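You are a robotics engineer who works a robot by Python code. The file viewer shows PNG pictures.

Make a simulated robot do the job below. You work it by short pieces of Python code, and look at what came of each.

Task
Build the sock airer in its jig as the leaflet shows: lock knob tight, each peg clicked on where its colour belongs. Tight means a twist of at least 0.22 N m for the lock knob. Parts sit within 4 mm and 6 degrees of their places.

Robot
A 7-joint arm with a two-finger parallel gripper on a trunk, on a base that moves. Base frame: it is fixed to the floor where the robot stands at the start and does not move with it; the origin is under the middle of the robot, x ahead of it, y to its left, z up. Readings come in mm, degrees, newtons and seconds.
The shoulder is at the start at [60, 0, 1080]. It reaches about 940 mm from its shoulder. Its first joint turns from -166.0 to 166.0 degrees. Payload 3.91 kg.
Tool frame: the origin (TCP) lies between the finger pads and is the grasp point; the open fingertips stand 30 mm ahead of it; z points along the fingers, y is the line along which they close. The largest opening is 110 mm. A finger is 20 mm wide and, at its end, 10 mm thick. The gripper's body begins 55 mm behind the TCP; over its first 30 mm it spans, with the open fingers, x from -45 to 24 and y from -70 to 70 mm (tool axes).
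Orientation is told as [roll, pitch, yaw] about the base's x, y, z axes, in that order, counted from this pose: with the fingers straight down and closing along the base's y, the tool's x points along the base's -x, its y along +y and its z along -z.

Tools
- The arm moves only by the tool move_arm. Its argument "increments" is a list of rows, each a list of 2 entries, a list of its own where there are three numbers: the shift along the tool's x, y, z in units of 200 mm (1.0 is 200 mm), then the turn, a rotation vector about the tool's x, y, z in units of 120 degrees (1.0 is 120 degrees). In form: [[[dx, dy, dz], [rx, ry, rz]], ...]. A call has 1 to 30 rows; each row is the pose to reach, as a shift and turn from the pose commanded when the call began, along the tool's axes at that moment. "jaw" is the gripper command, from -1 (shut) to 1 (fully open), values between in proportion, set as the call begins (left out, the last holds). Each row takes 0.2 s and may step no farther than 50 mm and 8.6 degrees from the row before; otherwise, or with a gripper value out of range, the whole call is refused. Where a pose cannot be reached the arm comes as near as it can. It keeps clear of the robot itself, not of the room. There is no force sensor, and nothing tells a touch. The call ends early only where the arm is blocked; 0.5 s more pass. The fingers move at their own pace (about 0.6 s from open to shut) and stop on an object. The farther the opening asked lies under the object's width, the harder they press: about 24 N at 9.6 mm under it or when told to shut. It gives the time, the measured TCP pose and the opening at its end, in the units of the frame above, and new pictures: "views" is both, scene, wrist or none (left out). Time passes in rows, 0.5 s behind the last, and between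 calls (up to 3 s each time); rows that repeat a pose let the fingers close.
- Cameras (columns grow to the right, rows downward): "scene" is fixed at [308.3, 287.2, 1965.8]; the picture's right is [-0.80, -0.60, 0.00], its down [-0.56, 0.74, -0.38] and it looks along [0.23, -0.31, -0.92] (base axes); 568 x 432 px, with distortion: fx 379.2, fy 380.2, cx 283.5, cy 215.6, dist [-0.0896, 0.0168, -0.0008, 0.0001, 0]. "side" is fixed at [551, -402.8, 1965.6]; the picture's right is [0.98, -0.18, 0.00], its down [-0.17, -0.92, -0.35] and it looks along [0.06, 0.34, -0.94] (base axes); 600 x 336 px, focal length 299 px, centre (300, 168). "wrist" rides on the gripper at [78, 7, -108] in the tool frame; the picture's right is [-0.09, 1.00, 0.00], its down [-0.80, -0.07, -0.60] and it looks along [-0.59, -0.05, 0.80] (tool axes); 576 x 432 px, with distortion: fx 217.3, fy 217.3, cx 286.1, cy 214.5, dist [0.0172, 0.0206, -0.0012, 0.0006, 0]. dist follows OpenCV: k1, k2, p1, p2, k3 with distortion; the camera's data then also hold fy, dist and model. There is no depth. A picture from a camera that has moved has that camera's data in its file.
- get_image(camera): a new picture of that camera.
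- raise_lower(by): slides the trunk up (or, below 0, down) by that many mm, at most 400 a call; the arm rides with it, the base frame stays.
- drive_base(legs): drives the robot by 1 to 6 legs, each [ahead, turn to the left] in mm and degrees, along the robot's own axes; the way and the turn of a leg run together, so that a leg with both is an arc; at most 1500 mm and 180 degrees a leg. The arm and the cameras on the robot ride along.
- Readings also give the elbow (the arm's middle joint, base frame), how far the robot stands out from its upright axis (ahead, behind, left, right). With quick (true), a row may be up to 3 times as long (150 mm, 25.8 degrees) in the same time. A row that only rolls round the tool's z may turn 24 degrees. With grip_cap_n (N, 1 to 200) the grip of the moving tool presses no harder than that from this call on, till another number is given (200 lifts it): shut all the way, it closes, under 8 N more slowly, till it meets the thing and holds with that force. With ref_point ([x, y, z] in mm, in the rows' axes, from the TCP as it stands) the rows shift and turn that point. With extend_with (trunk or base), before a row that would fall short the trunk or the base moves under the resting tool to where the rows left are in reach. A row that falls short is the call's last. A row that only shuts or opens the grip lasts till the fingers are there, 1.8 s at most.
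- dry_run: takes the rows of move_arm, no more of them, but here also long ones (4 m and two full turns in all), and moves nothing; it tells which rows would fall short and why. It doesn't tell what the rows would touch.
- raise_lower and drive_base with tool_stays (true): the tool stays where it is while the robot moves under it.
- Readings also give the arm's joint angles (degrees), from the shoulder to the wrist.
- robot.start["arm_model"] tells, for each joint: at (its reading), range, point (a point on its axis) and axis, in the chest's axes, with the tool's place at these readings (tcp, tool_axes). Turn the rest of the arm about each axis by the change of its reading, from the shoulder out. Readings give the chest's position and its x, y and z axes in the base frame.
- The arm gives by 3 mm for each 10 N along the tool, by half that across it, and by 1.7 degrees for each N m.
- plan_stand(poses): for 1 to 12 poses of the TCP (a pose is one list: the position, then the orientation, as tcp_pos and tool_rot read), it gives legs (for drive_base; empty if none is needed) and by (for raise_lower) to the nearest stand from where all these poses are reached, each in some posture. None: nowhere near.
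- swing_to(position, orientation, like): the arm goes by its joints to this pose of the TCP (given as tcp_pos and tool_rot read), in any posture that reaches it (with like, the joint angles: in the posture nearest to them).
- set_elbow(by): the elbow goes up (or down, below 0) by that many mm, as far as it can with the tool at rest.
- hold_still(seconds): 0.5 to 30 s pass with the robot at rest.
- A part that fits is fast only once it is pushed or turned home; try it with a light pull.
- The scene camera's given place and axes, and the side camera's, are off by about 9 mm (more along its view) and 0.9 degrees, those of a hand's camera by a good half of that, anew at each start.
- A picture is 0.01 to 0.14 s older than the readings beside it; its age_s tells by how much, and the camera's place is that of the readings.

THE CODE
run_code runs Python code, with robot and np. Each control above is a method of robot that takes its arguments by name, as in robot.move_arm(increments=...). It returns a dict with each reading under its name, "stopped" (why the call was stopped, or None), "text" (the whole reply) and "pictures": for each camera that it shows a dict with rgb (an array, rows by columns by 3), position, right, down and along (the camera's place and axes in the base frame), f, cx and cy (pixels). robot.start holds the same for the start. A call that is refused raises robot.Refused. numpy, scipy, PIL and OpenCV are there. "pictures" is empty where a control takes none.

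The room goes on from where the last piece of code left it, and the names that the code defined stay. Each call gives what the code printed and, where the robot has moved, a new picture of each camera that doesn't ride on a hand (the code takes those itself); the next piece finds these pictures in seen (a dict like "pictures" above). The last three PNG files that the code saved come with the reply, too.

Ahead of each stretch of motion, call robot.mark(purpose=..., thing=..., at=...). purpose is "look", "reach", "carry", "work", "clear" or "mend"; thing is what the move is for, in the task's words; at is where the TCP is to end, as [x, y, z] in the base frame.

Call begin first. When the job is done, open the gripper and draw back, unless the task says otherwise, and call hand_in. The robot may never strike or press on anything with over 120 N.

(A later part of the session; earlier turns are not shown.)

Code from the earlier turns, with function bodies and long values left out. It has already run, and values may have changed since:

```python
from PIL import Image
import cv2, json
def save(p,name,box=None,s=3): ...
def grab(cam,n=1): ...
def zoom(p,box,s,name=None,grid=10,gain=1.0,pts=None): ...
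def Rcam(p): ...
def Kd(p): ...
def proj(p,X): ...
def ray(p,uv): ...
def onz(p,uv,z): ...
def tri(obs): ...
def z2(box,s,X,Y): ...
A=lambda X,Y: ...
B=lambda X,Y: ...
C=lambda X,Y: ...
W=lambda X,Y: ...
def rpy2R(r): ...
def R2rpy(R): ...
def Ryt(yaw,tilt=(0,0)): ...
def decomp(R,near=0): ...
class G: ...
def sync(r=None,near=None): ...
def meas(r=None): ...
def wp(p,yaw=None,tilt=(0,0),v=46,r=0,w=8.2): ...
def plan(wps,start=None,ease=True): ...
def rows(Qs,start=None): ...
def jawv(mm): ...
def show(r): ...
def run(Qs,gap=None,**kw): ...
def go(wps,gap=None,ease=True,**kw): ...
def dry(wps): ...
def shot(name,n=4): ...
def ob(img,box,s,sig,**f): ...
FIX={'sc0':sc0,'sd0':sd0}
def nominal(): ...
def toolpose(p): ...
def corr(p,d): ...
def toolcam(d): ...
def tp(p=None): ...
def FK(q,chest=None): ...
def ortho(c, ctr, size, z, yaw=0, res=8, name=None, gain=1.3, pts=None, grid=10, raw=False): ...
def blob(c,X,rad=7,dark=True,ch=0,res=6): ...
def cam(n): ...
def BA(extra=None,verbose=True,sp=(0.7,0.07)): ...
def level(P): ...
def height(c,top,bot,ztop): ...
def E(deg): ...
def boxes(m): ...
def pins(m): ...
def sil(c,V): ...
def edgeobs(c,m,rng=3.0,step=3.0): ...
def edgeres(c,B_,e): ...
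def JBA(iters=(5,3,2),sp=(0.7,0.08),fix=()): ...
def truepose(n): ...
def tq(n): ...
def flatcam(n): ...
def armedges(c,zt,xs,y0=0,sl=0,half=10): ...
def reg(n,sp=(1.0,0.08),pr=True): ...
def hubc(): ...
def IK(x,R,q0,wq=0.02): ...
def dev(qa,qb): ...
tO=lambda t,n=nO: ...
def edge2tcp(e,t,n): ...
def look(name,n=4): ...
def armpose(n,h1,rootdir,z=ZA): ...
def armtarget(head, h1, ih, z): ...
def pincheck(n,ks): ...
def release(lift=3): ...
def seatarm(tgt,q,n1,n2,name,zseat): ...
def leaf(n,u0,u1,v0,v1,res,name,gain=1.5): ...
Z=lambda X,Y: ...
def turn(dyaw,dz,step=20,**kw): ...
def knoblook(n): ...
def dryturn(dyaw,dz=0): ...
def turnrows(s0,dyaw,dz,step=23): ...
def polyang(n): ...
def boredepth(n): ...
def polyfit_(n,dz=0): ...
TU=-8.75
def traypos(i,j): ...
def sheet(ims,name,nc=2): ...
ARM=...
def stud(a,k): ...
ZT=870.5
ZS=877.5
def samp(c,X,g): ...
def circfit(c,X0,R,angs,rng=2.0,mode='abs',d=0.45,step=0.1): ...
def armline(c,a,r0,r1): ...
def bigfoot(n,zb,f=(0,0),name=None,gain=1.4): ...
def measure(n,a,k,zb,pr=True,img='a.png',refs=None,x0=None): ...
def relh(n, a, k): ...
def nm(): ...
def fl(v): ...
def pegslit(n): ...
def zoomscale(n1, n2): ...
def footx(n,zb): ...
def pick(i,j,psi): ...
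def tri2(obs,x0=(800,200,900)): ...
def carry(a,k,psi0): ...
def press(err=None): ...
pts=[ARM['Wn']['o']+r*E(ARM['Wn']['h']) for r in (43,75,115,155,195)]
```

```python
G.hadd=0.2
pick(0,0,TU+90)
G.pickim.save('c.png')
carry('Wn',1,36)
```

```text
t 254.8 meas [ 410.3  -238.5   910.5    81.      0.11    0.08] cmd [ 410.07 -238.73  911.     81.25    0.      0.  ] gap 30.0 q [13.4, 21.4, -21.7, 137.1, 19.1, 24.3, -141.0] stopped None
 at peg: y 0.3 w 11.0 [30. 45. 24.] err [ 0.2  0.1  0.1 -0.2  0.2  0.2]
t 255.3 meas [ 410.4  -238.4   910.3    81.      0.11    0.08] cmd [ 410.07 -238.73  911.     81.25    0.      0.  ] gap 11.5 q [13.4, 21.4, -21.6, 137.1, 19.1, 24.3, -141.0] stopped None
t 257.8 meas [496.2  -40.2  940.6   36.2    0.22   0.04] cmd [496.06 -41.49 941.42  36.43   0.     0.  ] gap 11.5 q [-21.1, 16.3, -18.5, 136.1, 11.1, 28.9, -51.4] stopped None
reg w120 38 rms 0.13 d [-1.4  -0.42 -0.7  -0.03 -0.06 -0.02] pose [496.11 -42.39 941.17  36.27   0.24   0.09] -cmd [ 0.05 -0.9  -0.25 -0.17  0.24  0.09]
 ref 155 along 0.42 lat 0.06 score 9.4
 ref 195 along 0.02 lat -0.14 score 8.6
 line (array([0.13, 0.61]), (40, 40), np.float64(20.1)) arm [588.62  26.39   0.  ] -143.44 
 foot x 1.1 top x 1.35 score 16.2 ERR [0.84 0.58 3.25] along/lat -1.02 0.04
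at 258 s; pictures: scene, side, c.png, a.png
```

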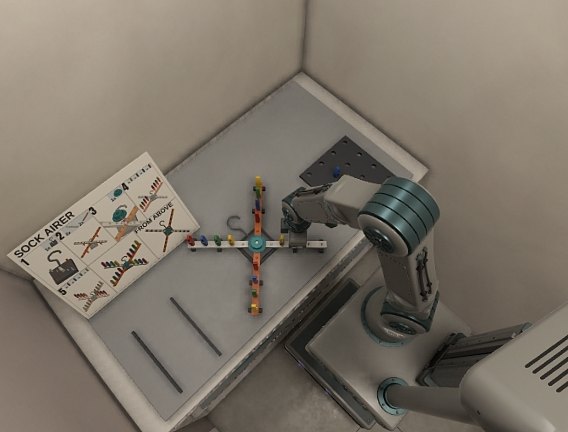

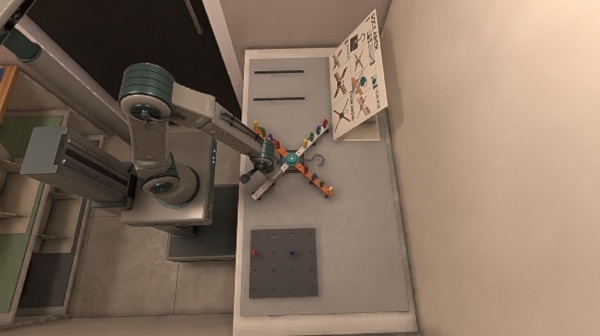

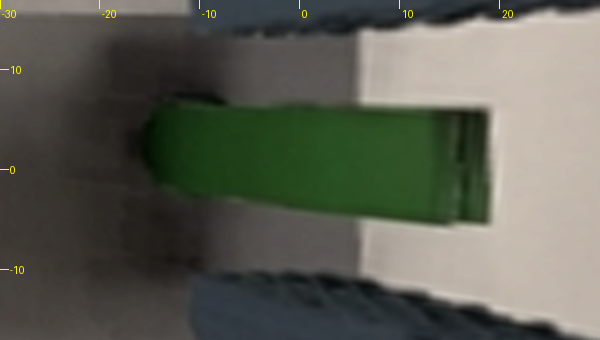

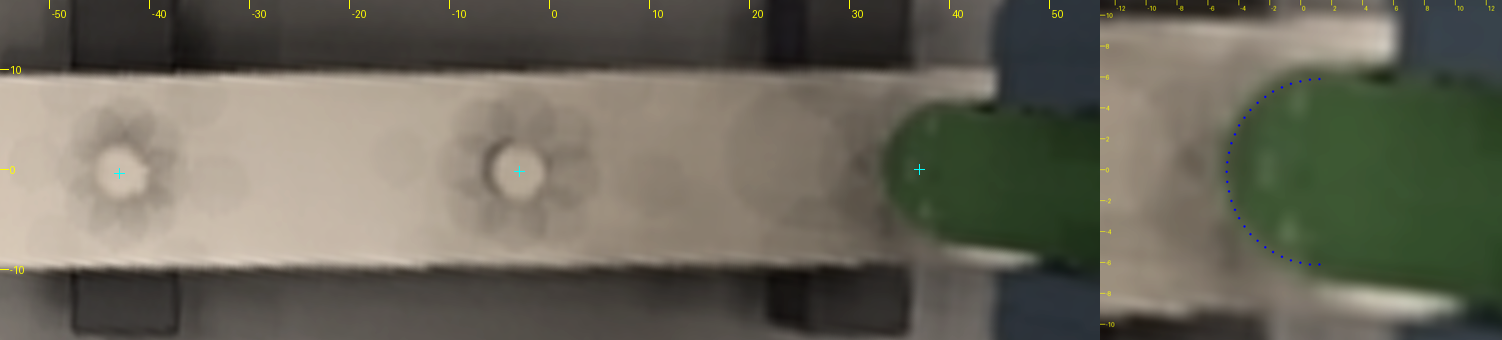

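```python
press()
```

```text
t 259.3 meas [495.5  -43.4  930.8   36.4    0.32  -0.26] cmd [495.22 -42.07 924.07  36.56   0.     0.  ] gap 11.5 q [-19.8, 17.9, -17.4, 136.4, 12.5, 26.9, -52.9] stopped None
reg w121 36 rms 0.11 d [ 0.13  0.08 -0.09 -0.01 -0.    0.02] pose [495.27 -43.29 931.32  36.34   0.34  -0.12] -cmd [ 0.05 -1.22  7.25 -0.22  0.34 -0.12]
 pressed: above seat -0.5 top x 1.35 was 1.35
t 260.2 meas [494.6  -41.2  935.3   36.2    0.22   0.04] cmd [495.22 -42.07 935.17  36.56   0.     0.  ] gap 11.5 q [-20.2, 17.2, -17.8, 136.5, 11.8, 27.6, -52.2] stopped None
reg w122 37 rms 0.13 d [-1.38 -0.61  0.83 -0.03 -0.06  0.06] pose [495.19 -43.44 934.19  36.25   0.21   0.1 ] -cmd [-0.03 -1.37 -0.97 -0.31  0.21  0.1 ]
 pull: hand rose 2.88 arm fell away -0.31 | hover check 9.8 vs 9.85
HOLDS
at 260 s; pictures: scene, side, b.png
```

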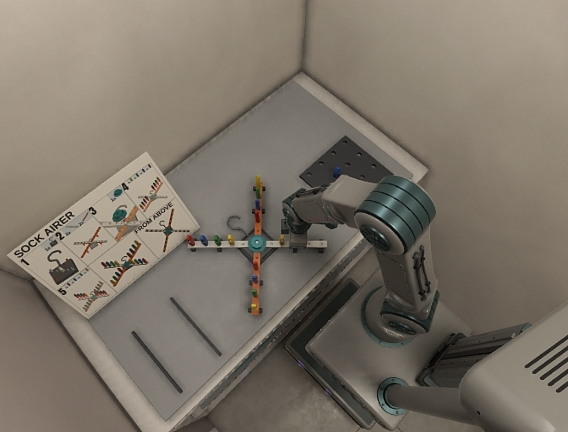

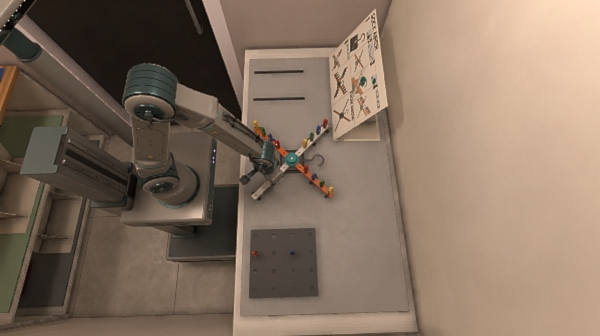

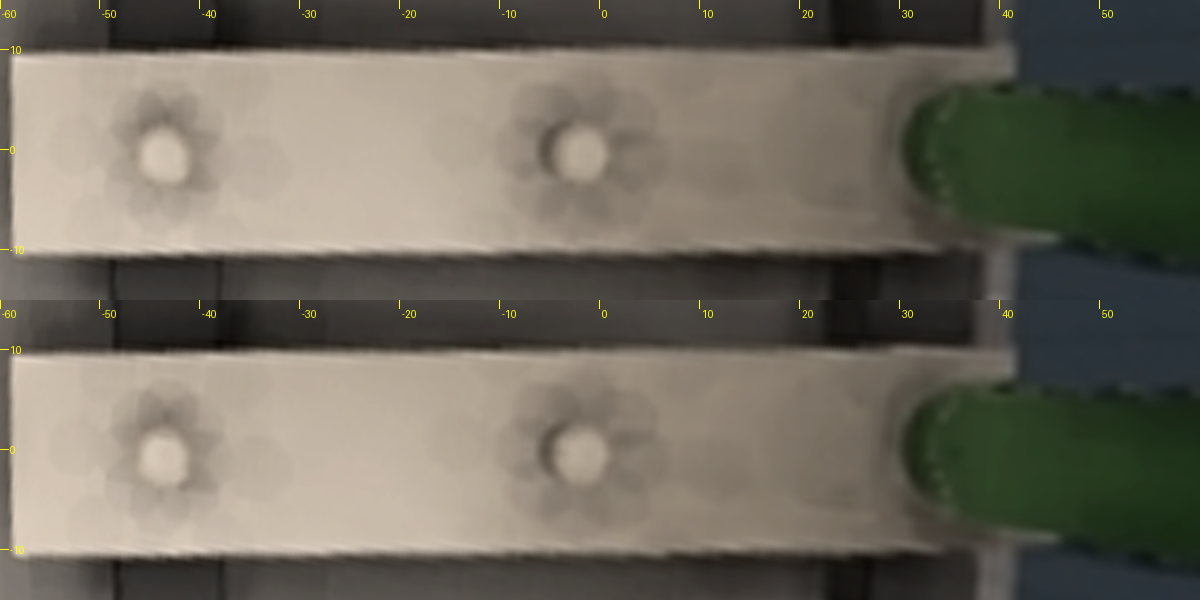

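```python
pick(2,1,TU+90)
G.pickim.save('c.png')
carry('Wn',2,36)
```

```text
t 263.4 meas [ 530.   -319.    910.9    81.2     0.11    0.08] cmd [ 529.43 -317.81  911.     81.25    0.      0.  ] gap 30.1 q [19.6, 34.1, -13.8, 110.5, 12.9, 36.9, -131.4] stopped None
 at peg: y -0.2 w 11.1 [26. 33. 50.] err [ 1.  -0.9 -0.4 -0.1  0.   0. ]
t 264.0 meas [ 528.8  -318.7   909.8    81.2     0.1    -0.02] cmd [ 529.43 -317.81  911.     81.25    0.      0.  ] gap 11.0 q [19.8, 34.1, -13.8, 110.6, 13.0, 36.8, -131.6] stopped None
t 266.9 meas [463.2  -65.6  942.2   36.6    0.16   0.12] cmd [464.32 -65.96 941.16  36.57   0.     0.  ] gap 11.2 q [-13.7, 12.8, -15.5, 141.0, 7.8, 27.0, -53.6] stopped None
 ref 195 along 0.62 lat 0.16 score 9.0
 line (array([-0.21, -0.85]), (20, 20), np.float64(20.1)) arm [587.73  26.81   0.  ] -143.43 
 foot x 1.25 top x 1.15 score 23.6 ERR [ 1.   -0.11  3.8 ] along/lat -0.73 0.68
at 267 s; pictures: scene, side, c.png, a.png
```

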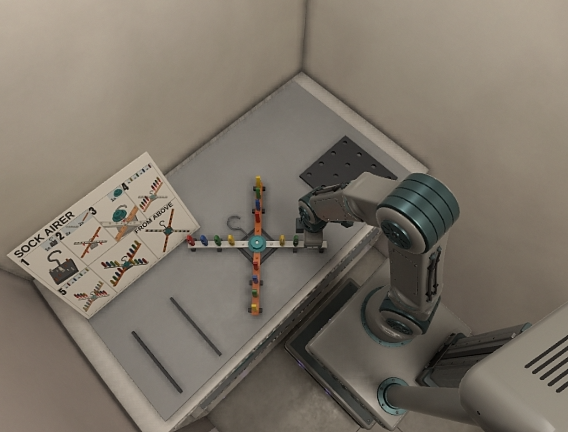

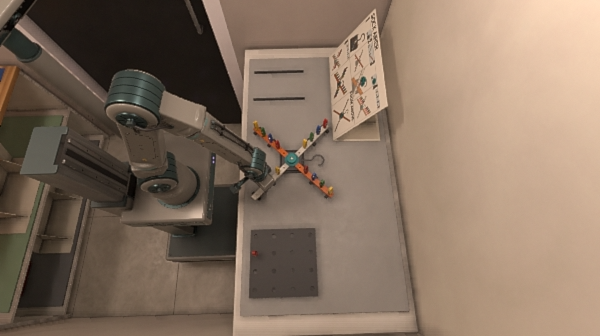

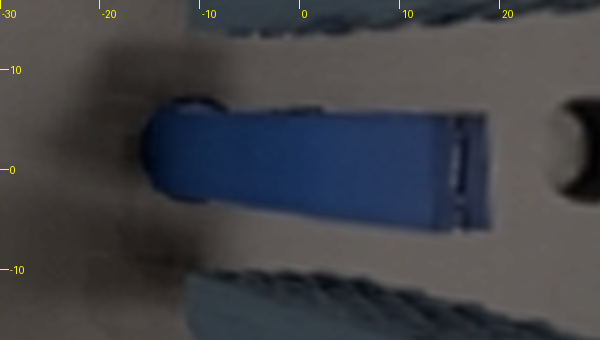

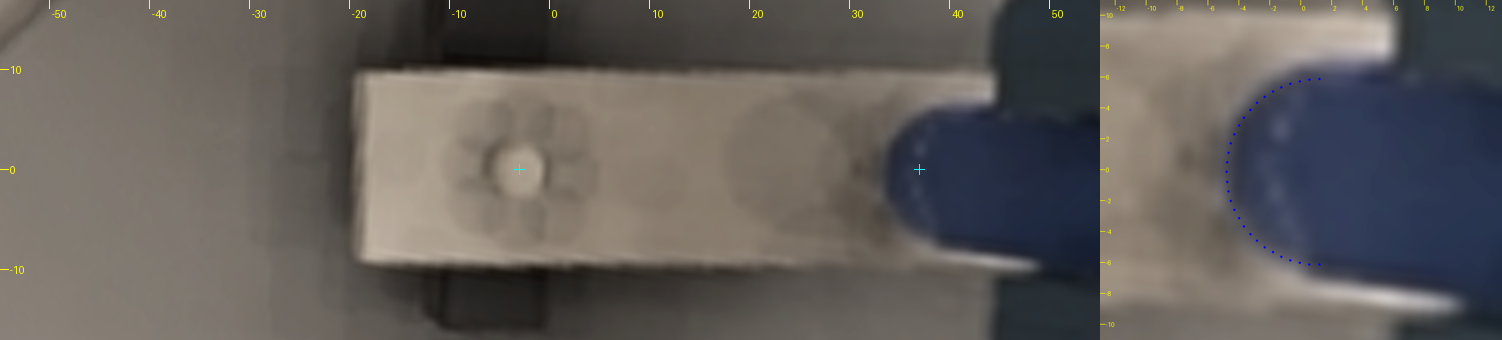

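```python
press(G.err+0.2*E(ARM['Wn']['h'])*0)
```

```text
t 268.4 meas [463.4  -65.2  931.1   36.6    0.26   0.32] cmd [463.32 -65.85 923.25  36.57   0.     0.  ] gap 11.2 q [-12.5, 14.9, -14.4, 141.2, 9.3, 25.0, -55.2] stopped None
 pressed: above seat 0.26 top x 1.25 was 1.15
t 269.2 meas [462.9  -65.6  934.4   36.6    0.12   0.34] cmd [463.32 -65.85 935.11  36.57   0.     0.  ] gap 11.2 q [-13.1, 13.9, -14.9, 141.2, 8.4, 25.8, -54.2] stopped None
 pull: hand rose 2.99 arm fell away 0.11 | hover check 11.08 vs 9.65
HOLDS
at 269 s; pictures: scene, side, b.png
```

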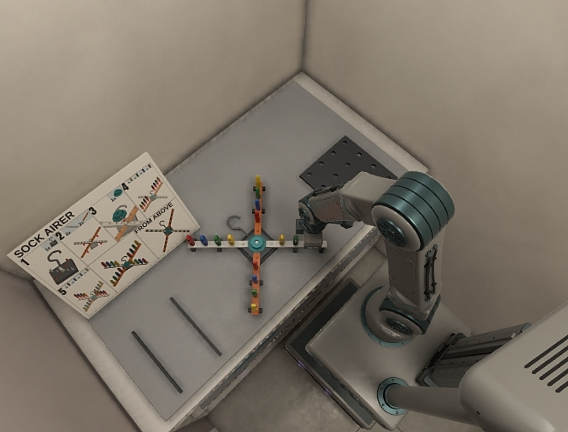

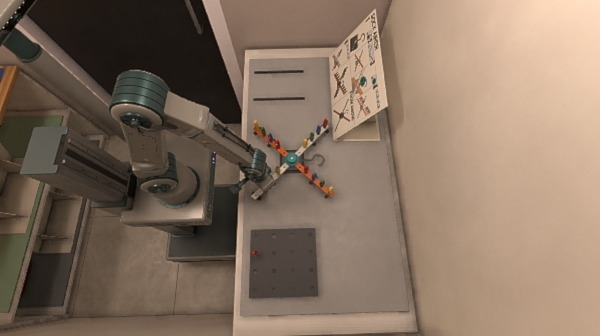

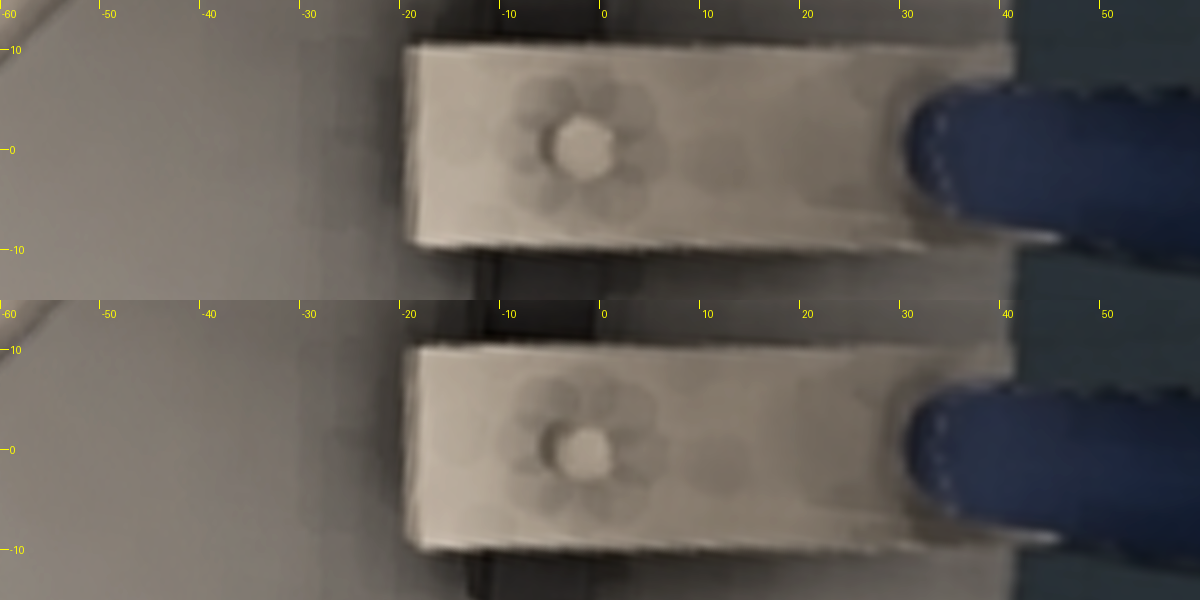

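```python
S=stud('Wn',3); print(S)
dry([wp([*G.cmd[:2],1003],G.cmd[3],v=35,r=20),wp(S+[0,0,1003],36,r=30),wp(S+[0,0,922],36,v=28)])
print(G.last['text'] if 'text' in G.last else '')
```

```text
[431.48526991 -88.33477104   0.        ]
7 rows
every row is in reach
time_s: 269.2
tcp_pos: [462.9, -65.6, 934.4]
tool_rot: [0.3, 0.2, 36.6]
finger_gap: 11.2
joint angles: [-13.1, 13.9, -14.9, 141.2, 8.4, 25.8, -54.2]
elbow: [285.8, -15.4, 1442.2]
joints allow a turn about the tool's z of: [280.0, -190.0]
trunk travel left (down, up): [-525.0, 85.0]
robot x, y, heading: [99.2, -7.3, -8.7]
stands out: [425.0, 256.0, 258.0, 258.0]
chest position: [99.3, -8.3, 1079.1]
chest axes: [[0.9886, -0.1506, 0.0], [0.1506, 0.9886, -0.0001], [0.0, 0.0001, 1.0]]
at 269 s; pictures: scene, side
```

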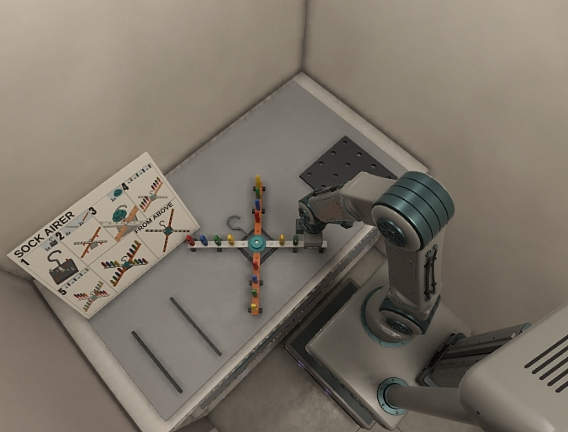

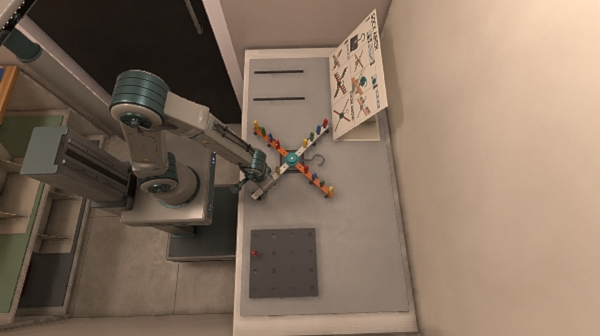

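```python
pick(0,1,TU+90)
G.pickim.save('c.png')
carry('Wn',3,36)
S=stud('Wn',3); h=ARM['Wn']['h']; e1=E(h); e2=E(h+90)
c=cam(G.hov); g=c['rgb'].astype(np.float32); s=np.arange(11,21,0.5)
pr=np.mean([samp(c,S+s[:,None]*e1+y*e2+[0,0,ZT],g) for y in np.arange(-7,7.1,1)],0); print(s); print(pr.mean(1).round())
ortho(c,S,(60,34),ZT,yaw=h+180,res=14,gain=1.3,pts=[S,S+15*e1],name='d.png')
```

```text
t 272.3 meas [ 400.7  -298.3   910.8    81.2    -0.1     0.02] cmd [ 400.94 -298.03  911.     81.25    0.      0.  ] gap 30.5 q [23.5, 24.3, -19.6, 130.9, 17.6, 27.0, -147.2] stopped None
 at peg: y -0.0 w 11.5 [69. 25. 21.] err [ 0.  -0.7 -0.1 -0.1 -0.1  0. ]
t 272.8 meas [ 401.1  -297.5   913.     81.2    -0.1     0.02] cmd [ 400.94 -298.03  911.     81.25    0.      0.  ] gap 11.1 q [23.4, 24.2, -19.7, 130.9, 17.5, 27.1, -147.1] stopped None
t 275.4 meas [431.6 -89.4 942.4  36.6   0.    0. ] cmd [431.49 -88.33 942.37  36.57   0.     0.  ] gap 11.4 q [-6.9, 9.9, -13.8, 145.5, 5.7, 25.1, -57.0] stopped None
reg w130 7 rms 0.21 d [ 0.2   0.21  0.71  0.01 -0.   -0.  ] pose [432.15 -89.11 942.05  36.56   0.01  -0.07] -cmd [ 0.67 -0.78 -0.32 -0.01  0.01 -0.07]
 line (array([-0.51,  2.02]), (8, 8), np.float64(20.45)) arm [589.26  26.27   0.  ] -143.43 
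 foot x 1.35 top x 0.55 score 39.4 ERR [0.43 1.26 3.18] along/lat -1.09 -0.76
[11.  11.5 12.  12.5 13.  13.5 14.  14.5 15.  15.5 16.  16.5 17.  17.5 18.  18.5 19.  19.5 20.  20.5]
[105. 106. 107. 108. 110. 111. 112. 109.  97.  88.  86.  85.  83.  71.  52.  42.  42.  44.  44.  45.]
at 275 s; pictures: scene, side, c.png, a.png, d.png
```

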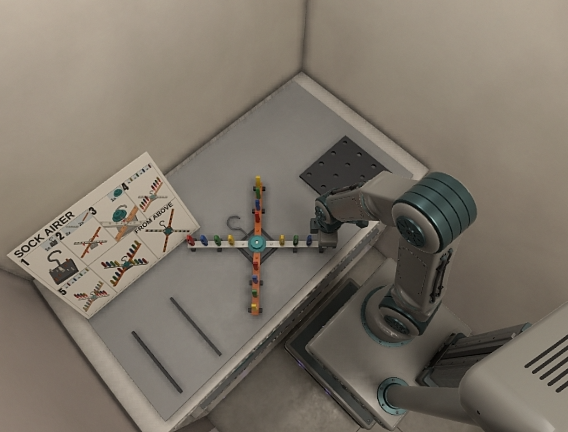

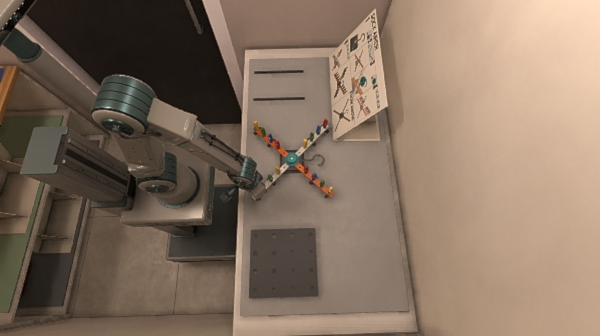

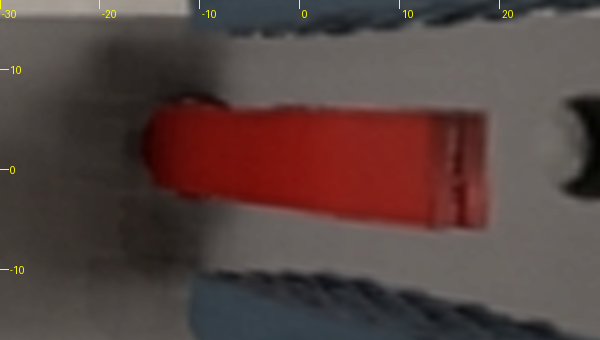

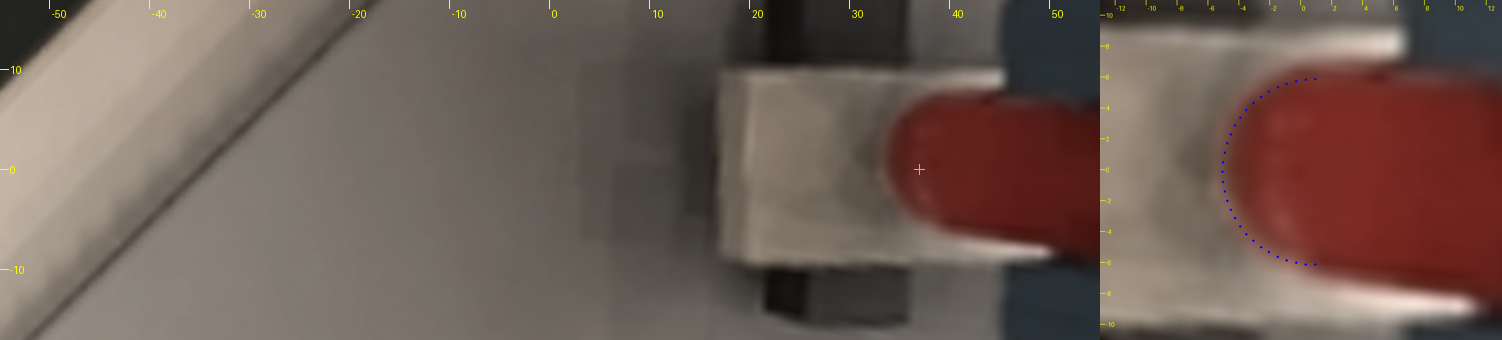

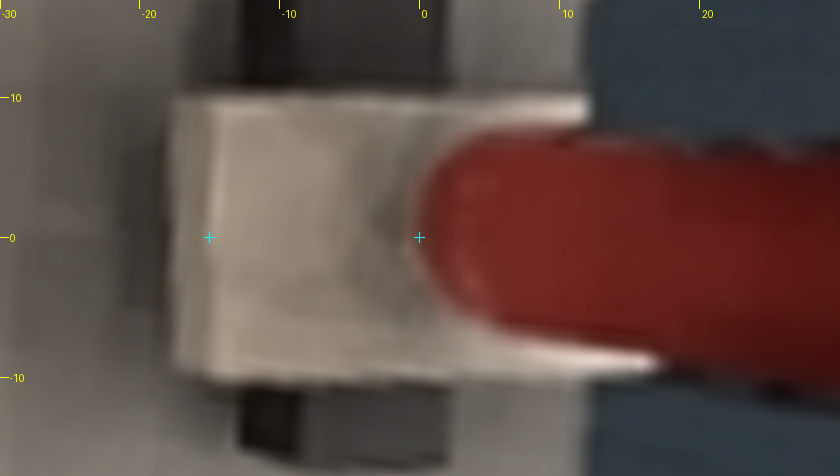

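```python
press(G.err-0.2*e1)
```

```text
t 276.9 meas [430.   -89.4  933.2   36.7    0.22   0.04] cmd [430.9  -89.71 925.09  36.57   0.     0.  ] gap 11.4 q [-5.6, 11.7, -13.0, 145.8, 7.2, 23.1, -59.2] stopped None
reg w131 11 rms 0.15 d [-0.89  0.12  0.85  0.01  0.01 -0.  ] pose [430.9  -90.71 932.79  36.7    0.12   0.05] -cmd [-0.   -0.99  7.69  0.12  0.12  0.05]
 pressed: above seat 0.01 top x 0.75 was 0.55
t 277.8 meas [430.3  -90.   935.1   36.7    0.08   0.06] cmd [430.9  -89.71 936.71  36.57   0.     0.  ] gap 11.4 q [-6.2, 10.9, -13.4, 145.7, 6.3, 23.8, -58.0] stopped None
reg w132 11 rms 0.11 d [-0.76  0.43  0.27  0.01  0.01  0.01] pose [431.54 -90.83 935.68  36.59   0.09   0.07] -cmd [ 0.64 -1.12 -1.02  0.02  0.09  0.07]
 pull: hand rose 2.9 arm fell away 0.24 | hover check 8.18 vs 9.27
HOLDS
at 278 s; pictures: scene, side, b.png
```

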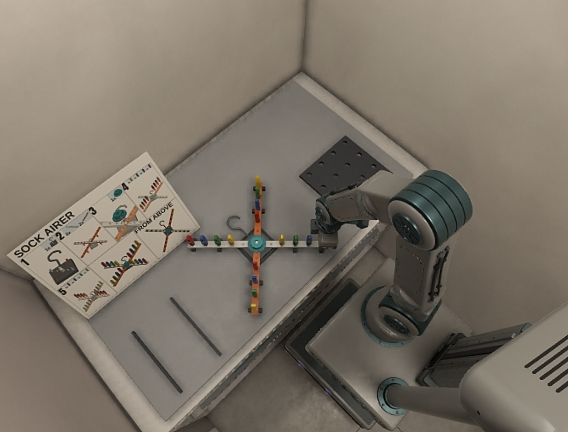

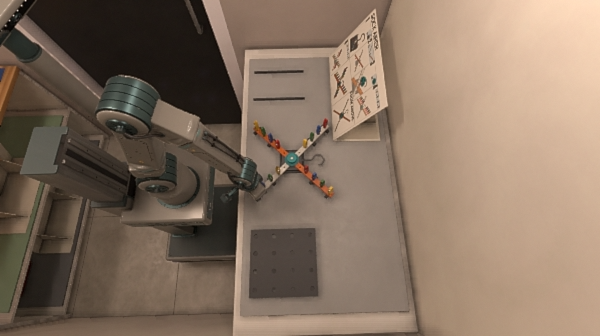

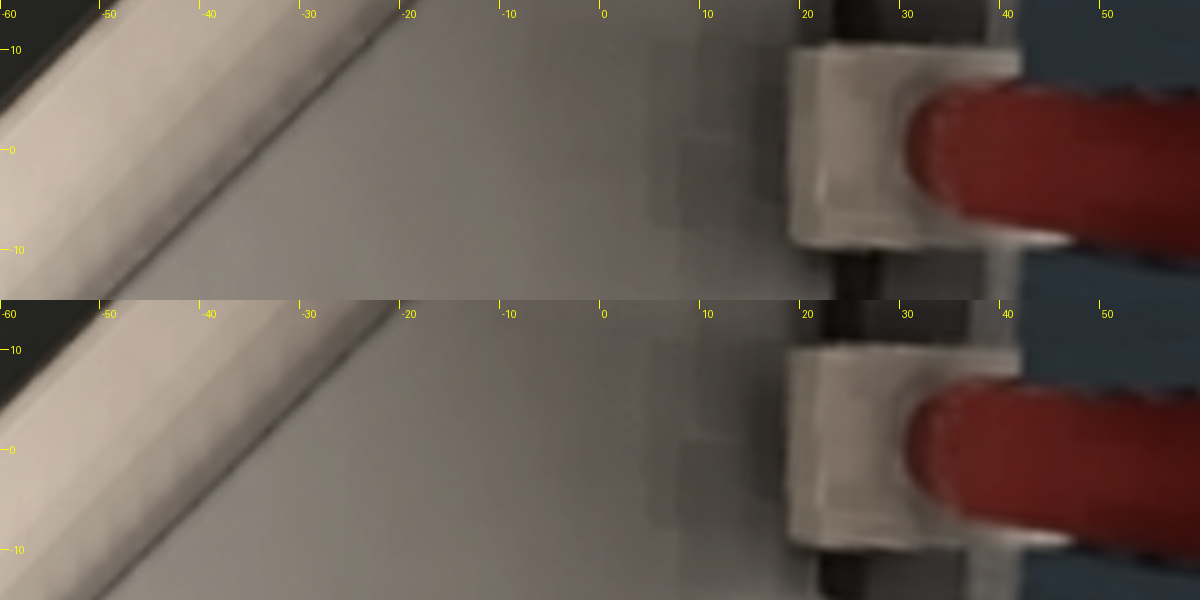

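```python
c1=G.cmd-[0,0,G.lift,0,0,0]
end=np.array([425,-130,1120.])
W_=[wp([*c1[:2],1010],c1[3],v=35,r=30),wp(end,c1[3],v=40)]
Qs=np.r_[[c1,c1],plan(W_,start=c1)]
t=robot.dry_run(increments=rows(Qs))['text']; print(len(Qs),t)
if 'every row is in reach' in t:
    robot.mark(purpose='clear',thing='sock airer',at=fl(end))
    run(Qs,gap=45)
    n=G.fin=nm(); look(n,8)
    Image.fromarray(np.clip(cam(n)['rgb']*1.25,0,255).astype(np.uint8)).resize((1440,1080),Image.BICUBIC).save('a.png')
```

```text
9 every row is in reach
t 280.0 meas [ 424.5  -129.5  1119.5    36.7     0.08    0.06] cmd [ 425.   -130.   1120.     36.57    0.      0.  ] gap 45.5 q [-8.6, -11.8, -20.1, 129.7, -4.5, 61.6, -54.2] stopped None
at 280 s; pictures: scene, side, a.png
```

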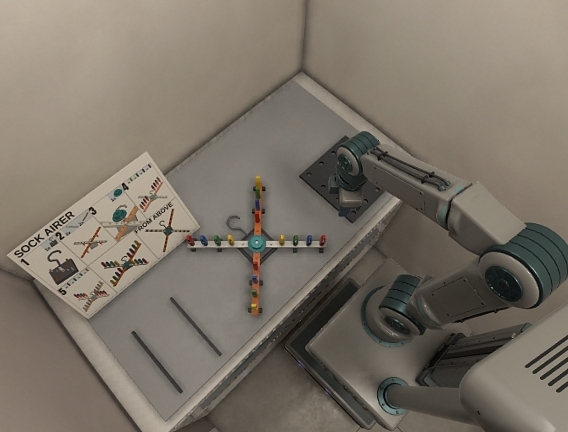

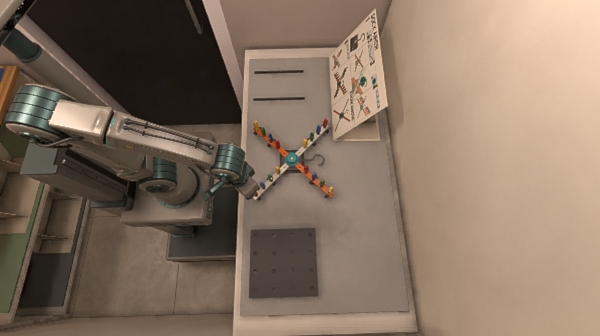

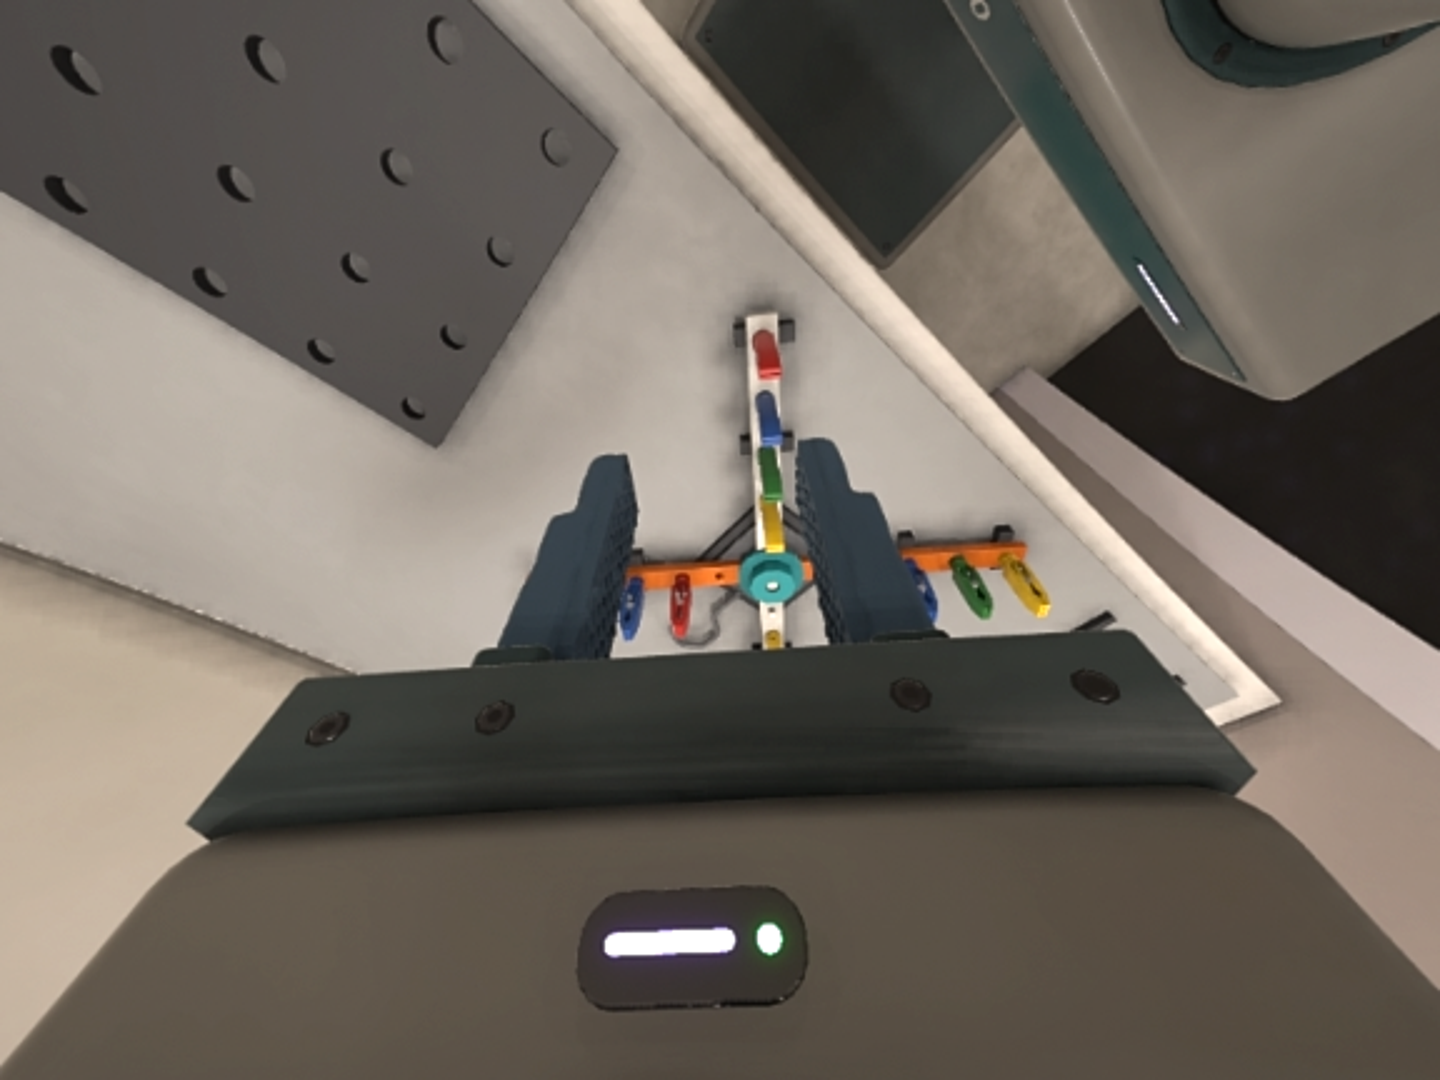

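```python
def avg(camera,k=10):
    ps=[robot.get_image(camera=camera)['pictures'][camera] for _ in range(k)]
    c=dict(ps[0]); c['rgb']=np.mean([p['rgb'].astype(np.float32) for p in ps],0).round().astype(np.uint8); return c
sc=avg('scene'); sd=avg('side')
def crop(c,box,s,g=1.4): return Image.fromarray(np.clip(c['rgb']*float(g),0,255).astype(np.uint8)).crop(box).resize(((box[2]-box[0])*s,(box[3]-box[1])*s),Image.BICUBIC)
I=Image.new('RGB',(1660,900)); I.paste(crop(sc,(180,168,340,324),5),(0,0)); I.paste(crop(sd,(240,105,346,210),8),(810,0)); I.save('a.png')
src=np.float32([(7,255),(148,152),(203,224),(88,318)]); dst=np.float32([(20,20),(1420,20),(1420,980),(20,980)])
Image.fromarray(np.clip(cv2.warpPerspective(sc['rgb'],cv2.getPerspectiveTransform(src,dst),(1440,1000),flags=cv2.INTER_CUBIC)*1.4,0,255).astype(np.uint8)).save('b.png')
J=Image.new('RGB',(1136,432+400)); J.paste(Image.fromarray(FIX['sc0']['rgb']),(0,0)); J.paste(Image.fromarray(sc['rgb']),(568,0))
for i,n in enumerate(('w47','w110')): J.paste(ortho(cam(n),(588,27),(70,50),893,yaw=36,res=8,gain=1.3),(568*i,432))
J.save('c.png')
```

```text
at 280 s; pictures: a.png, b.png, c.png
```

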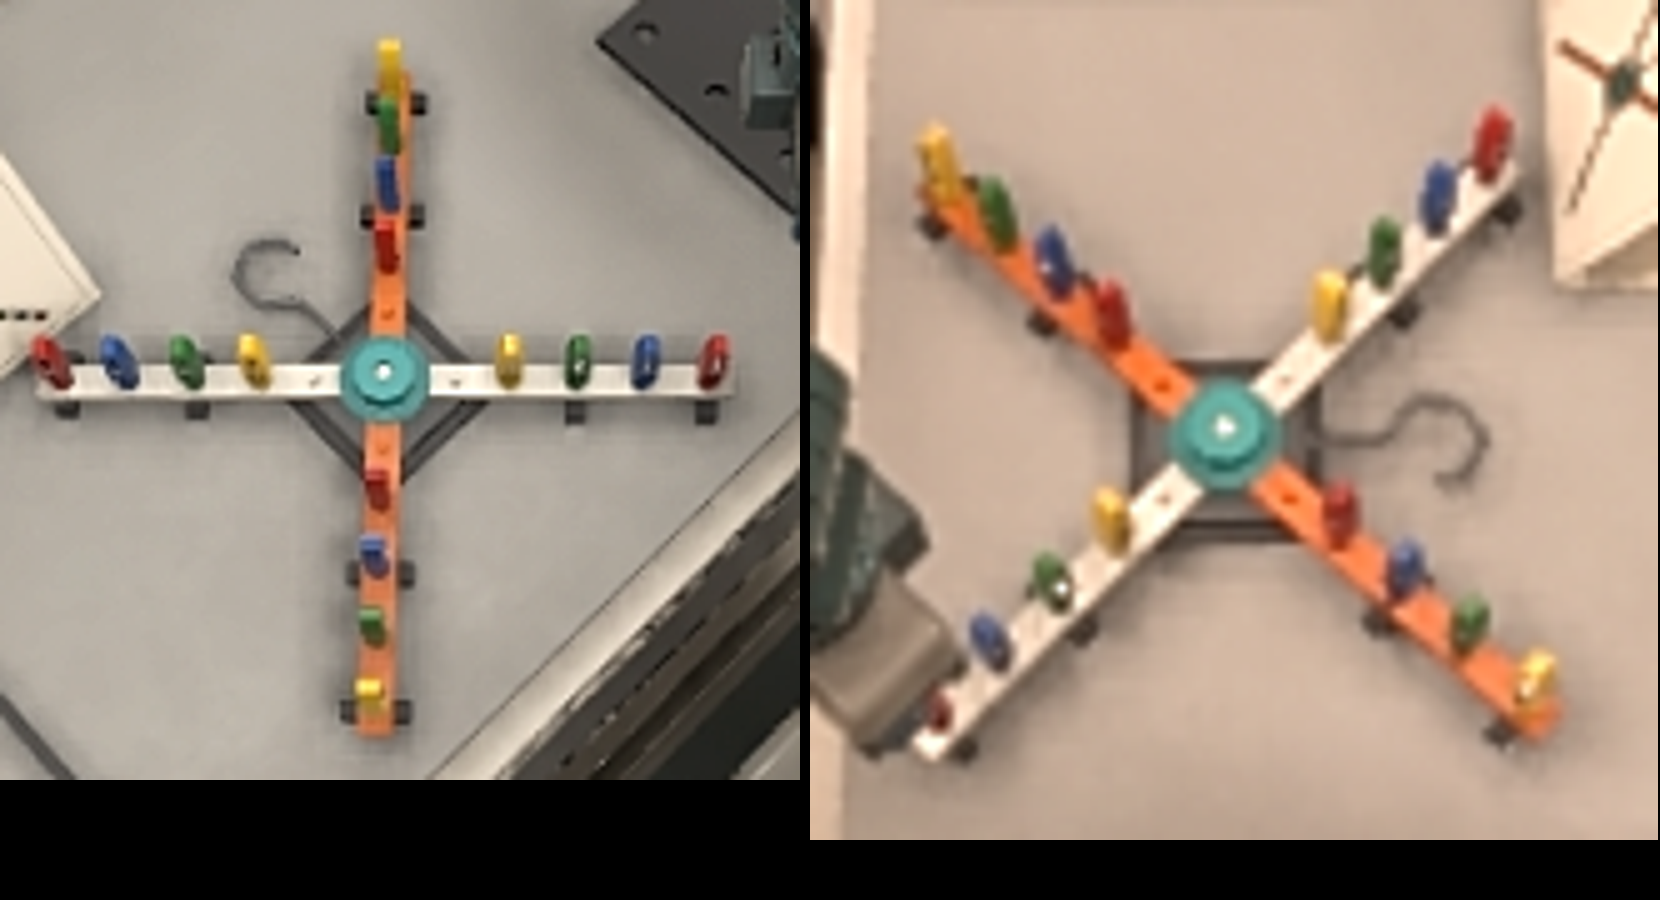

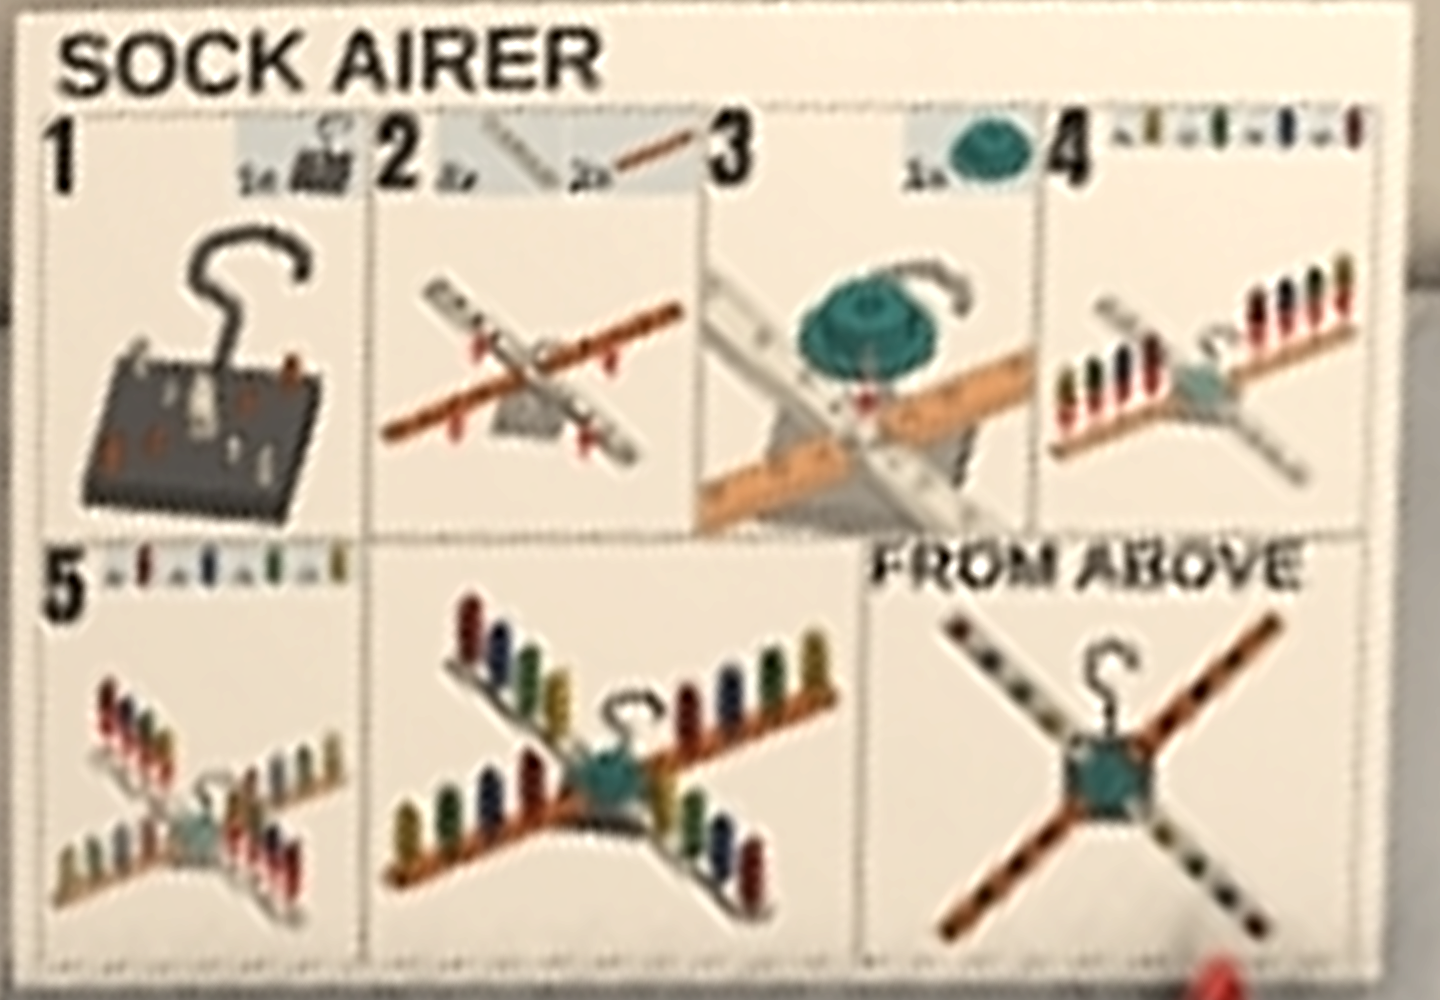

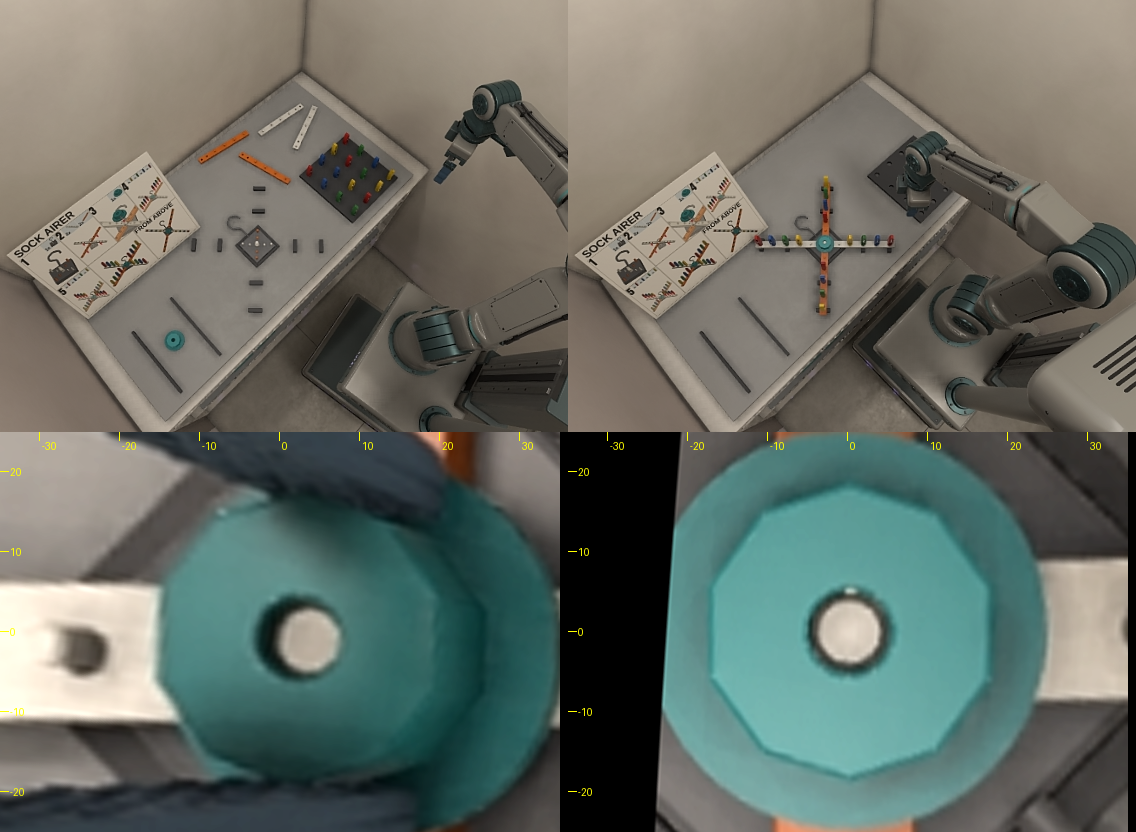

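Request:
hand_in()

```text
Handed in.
```

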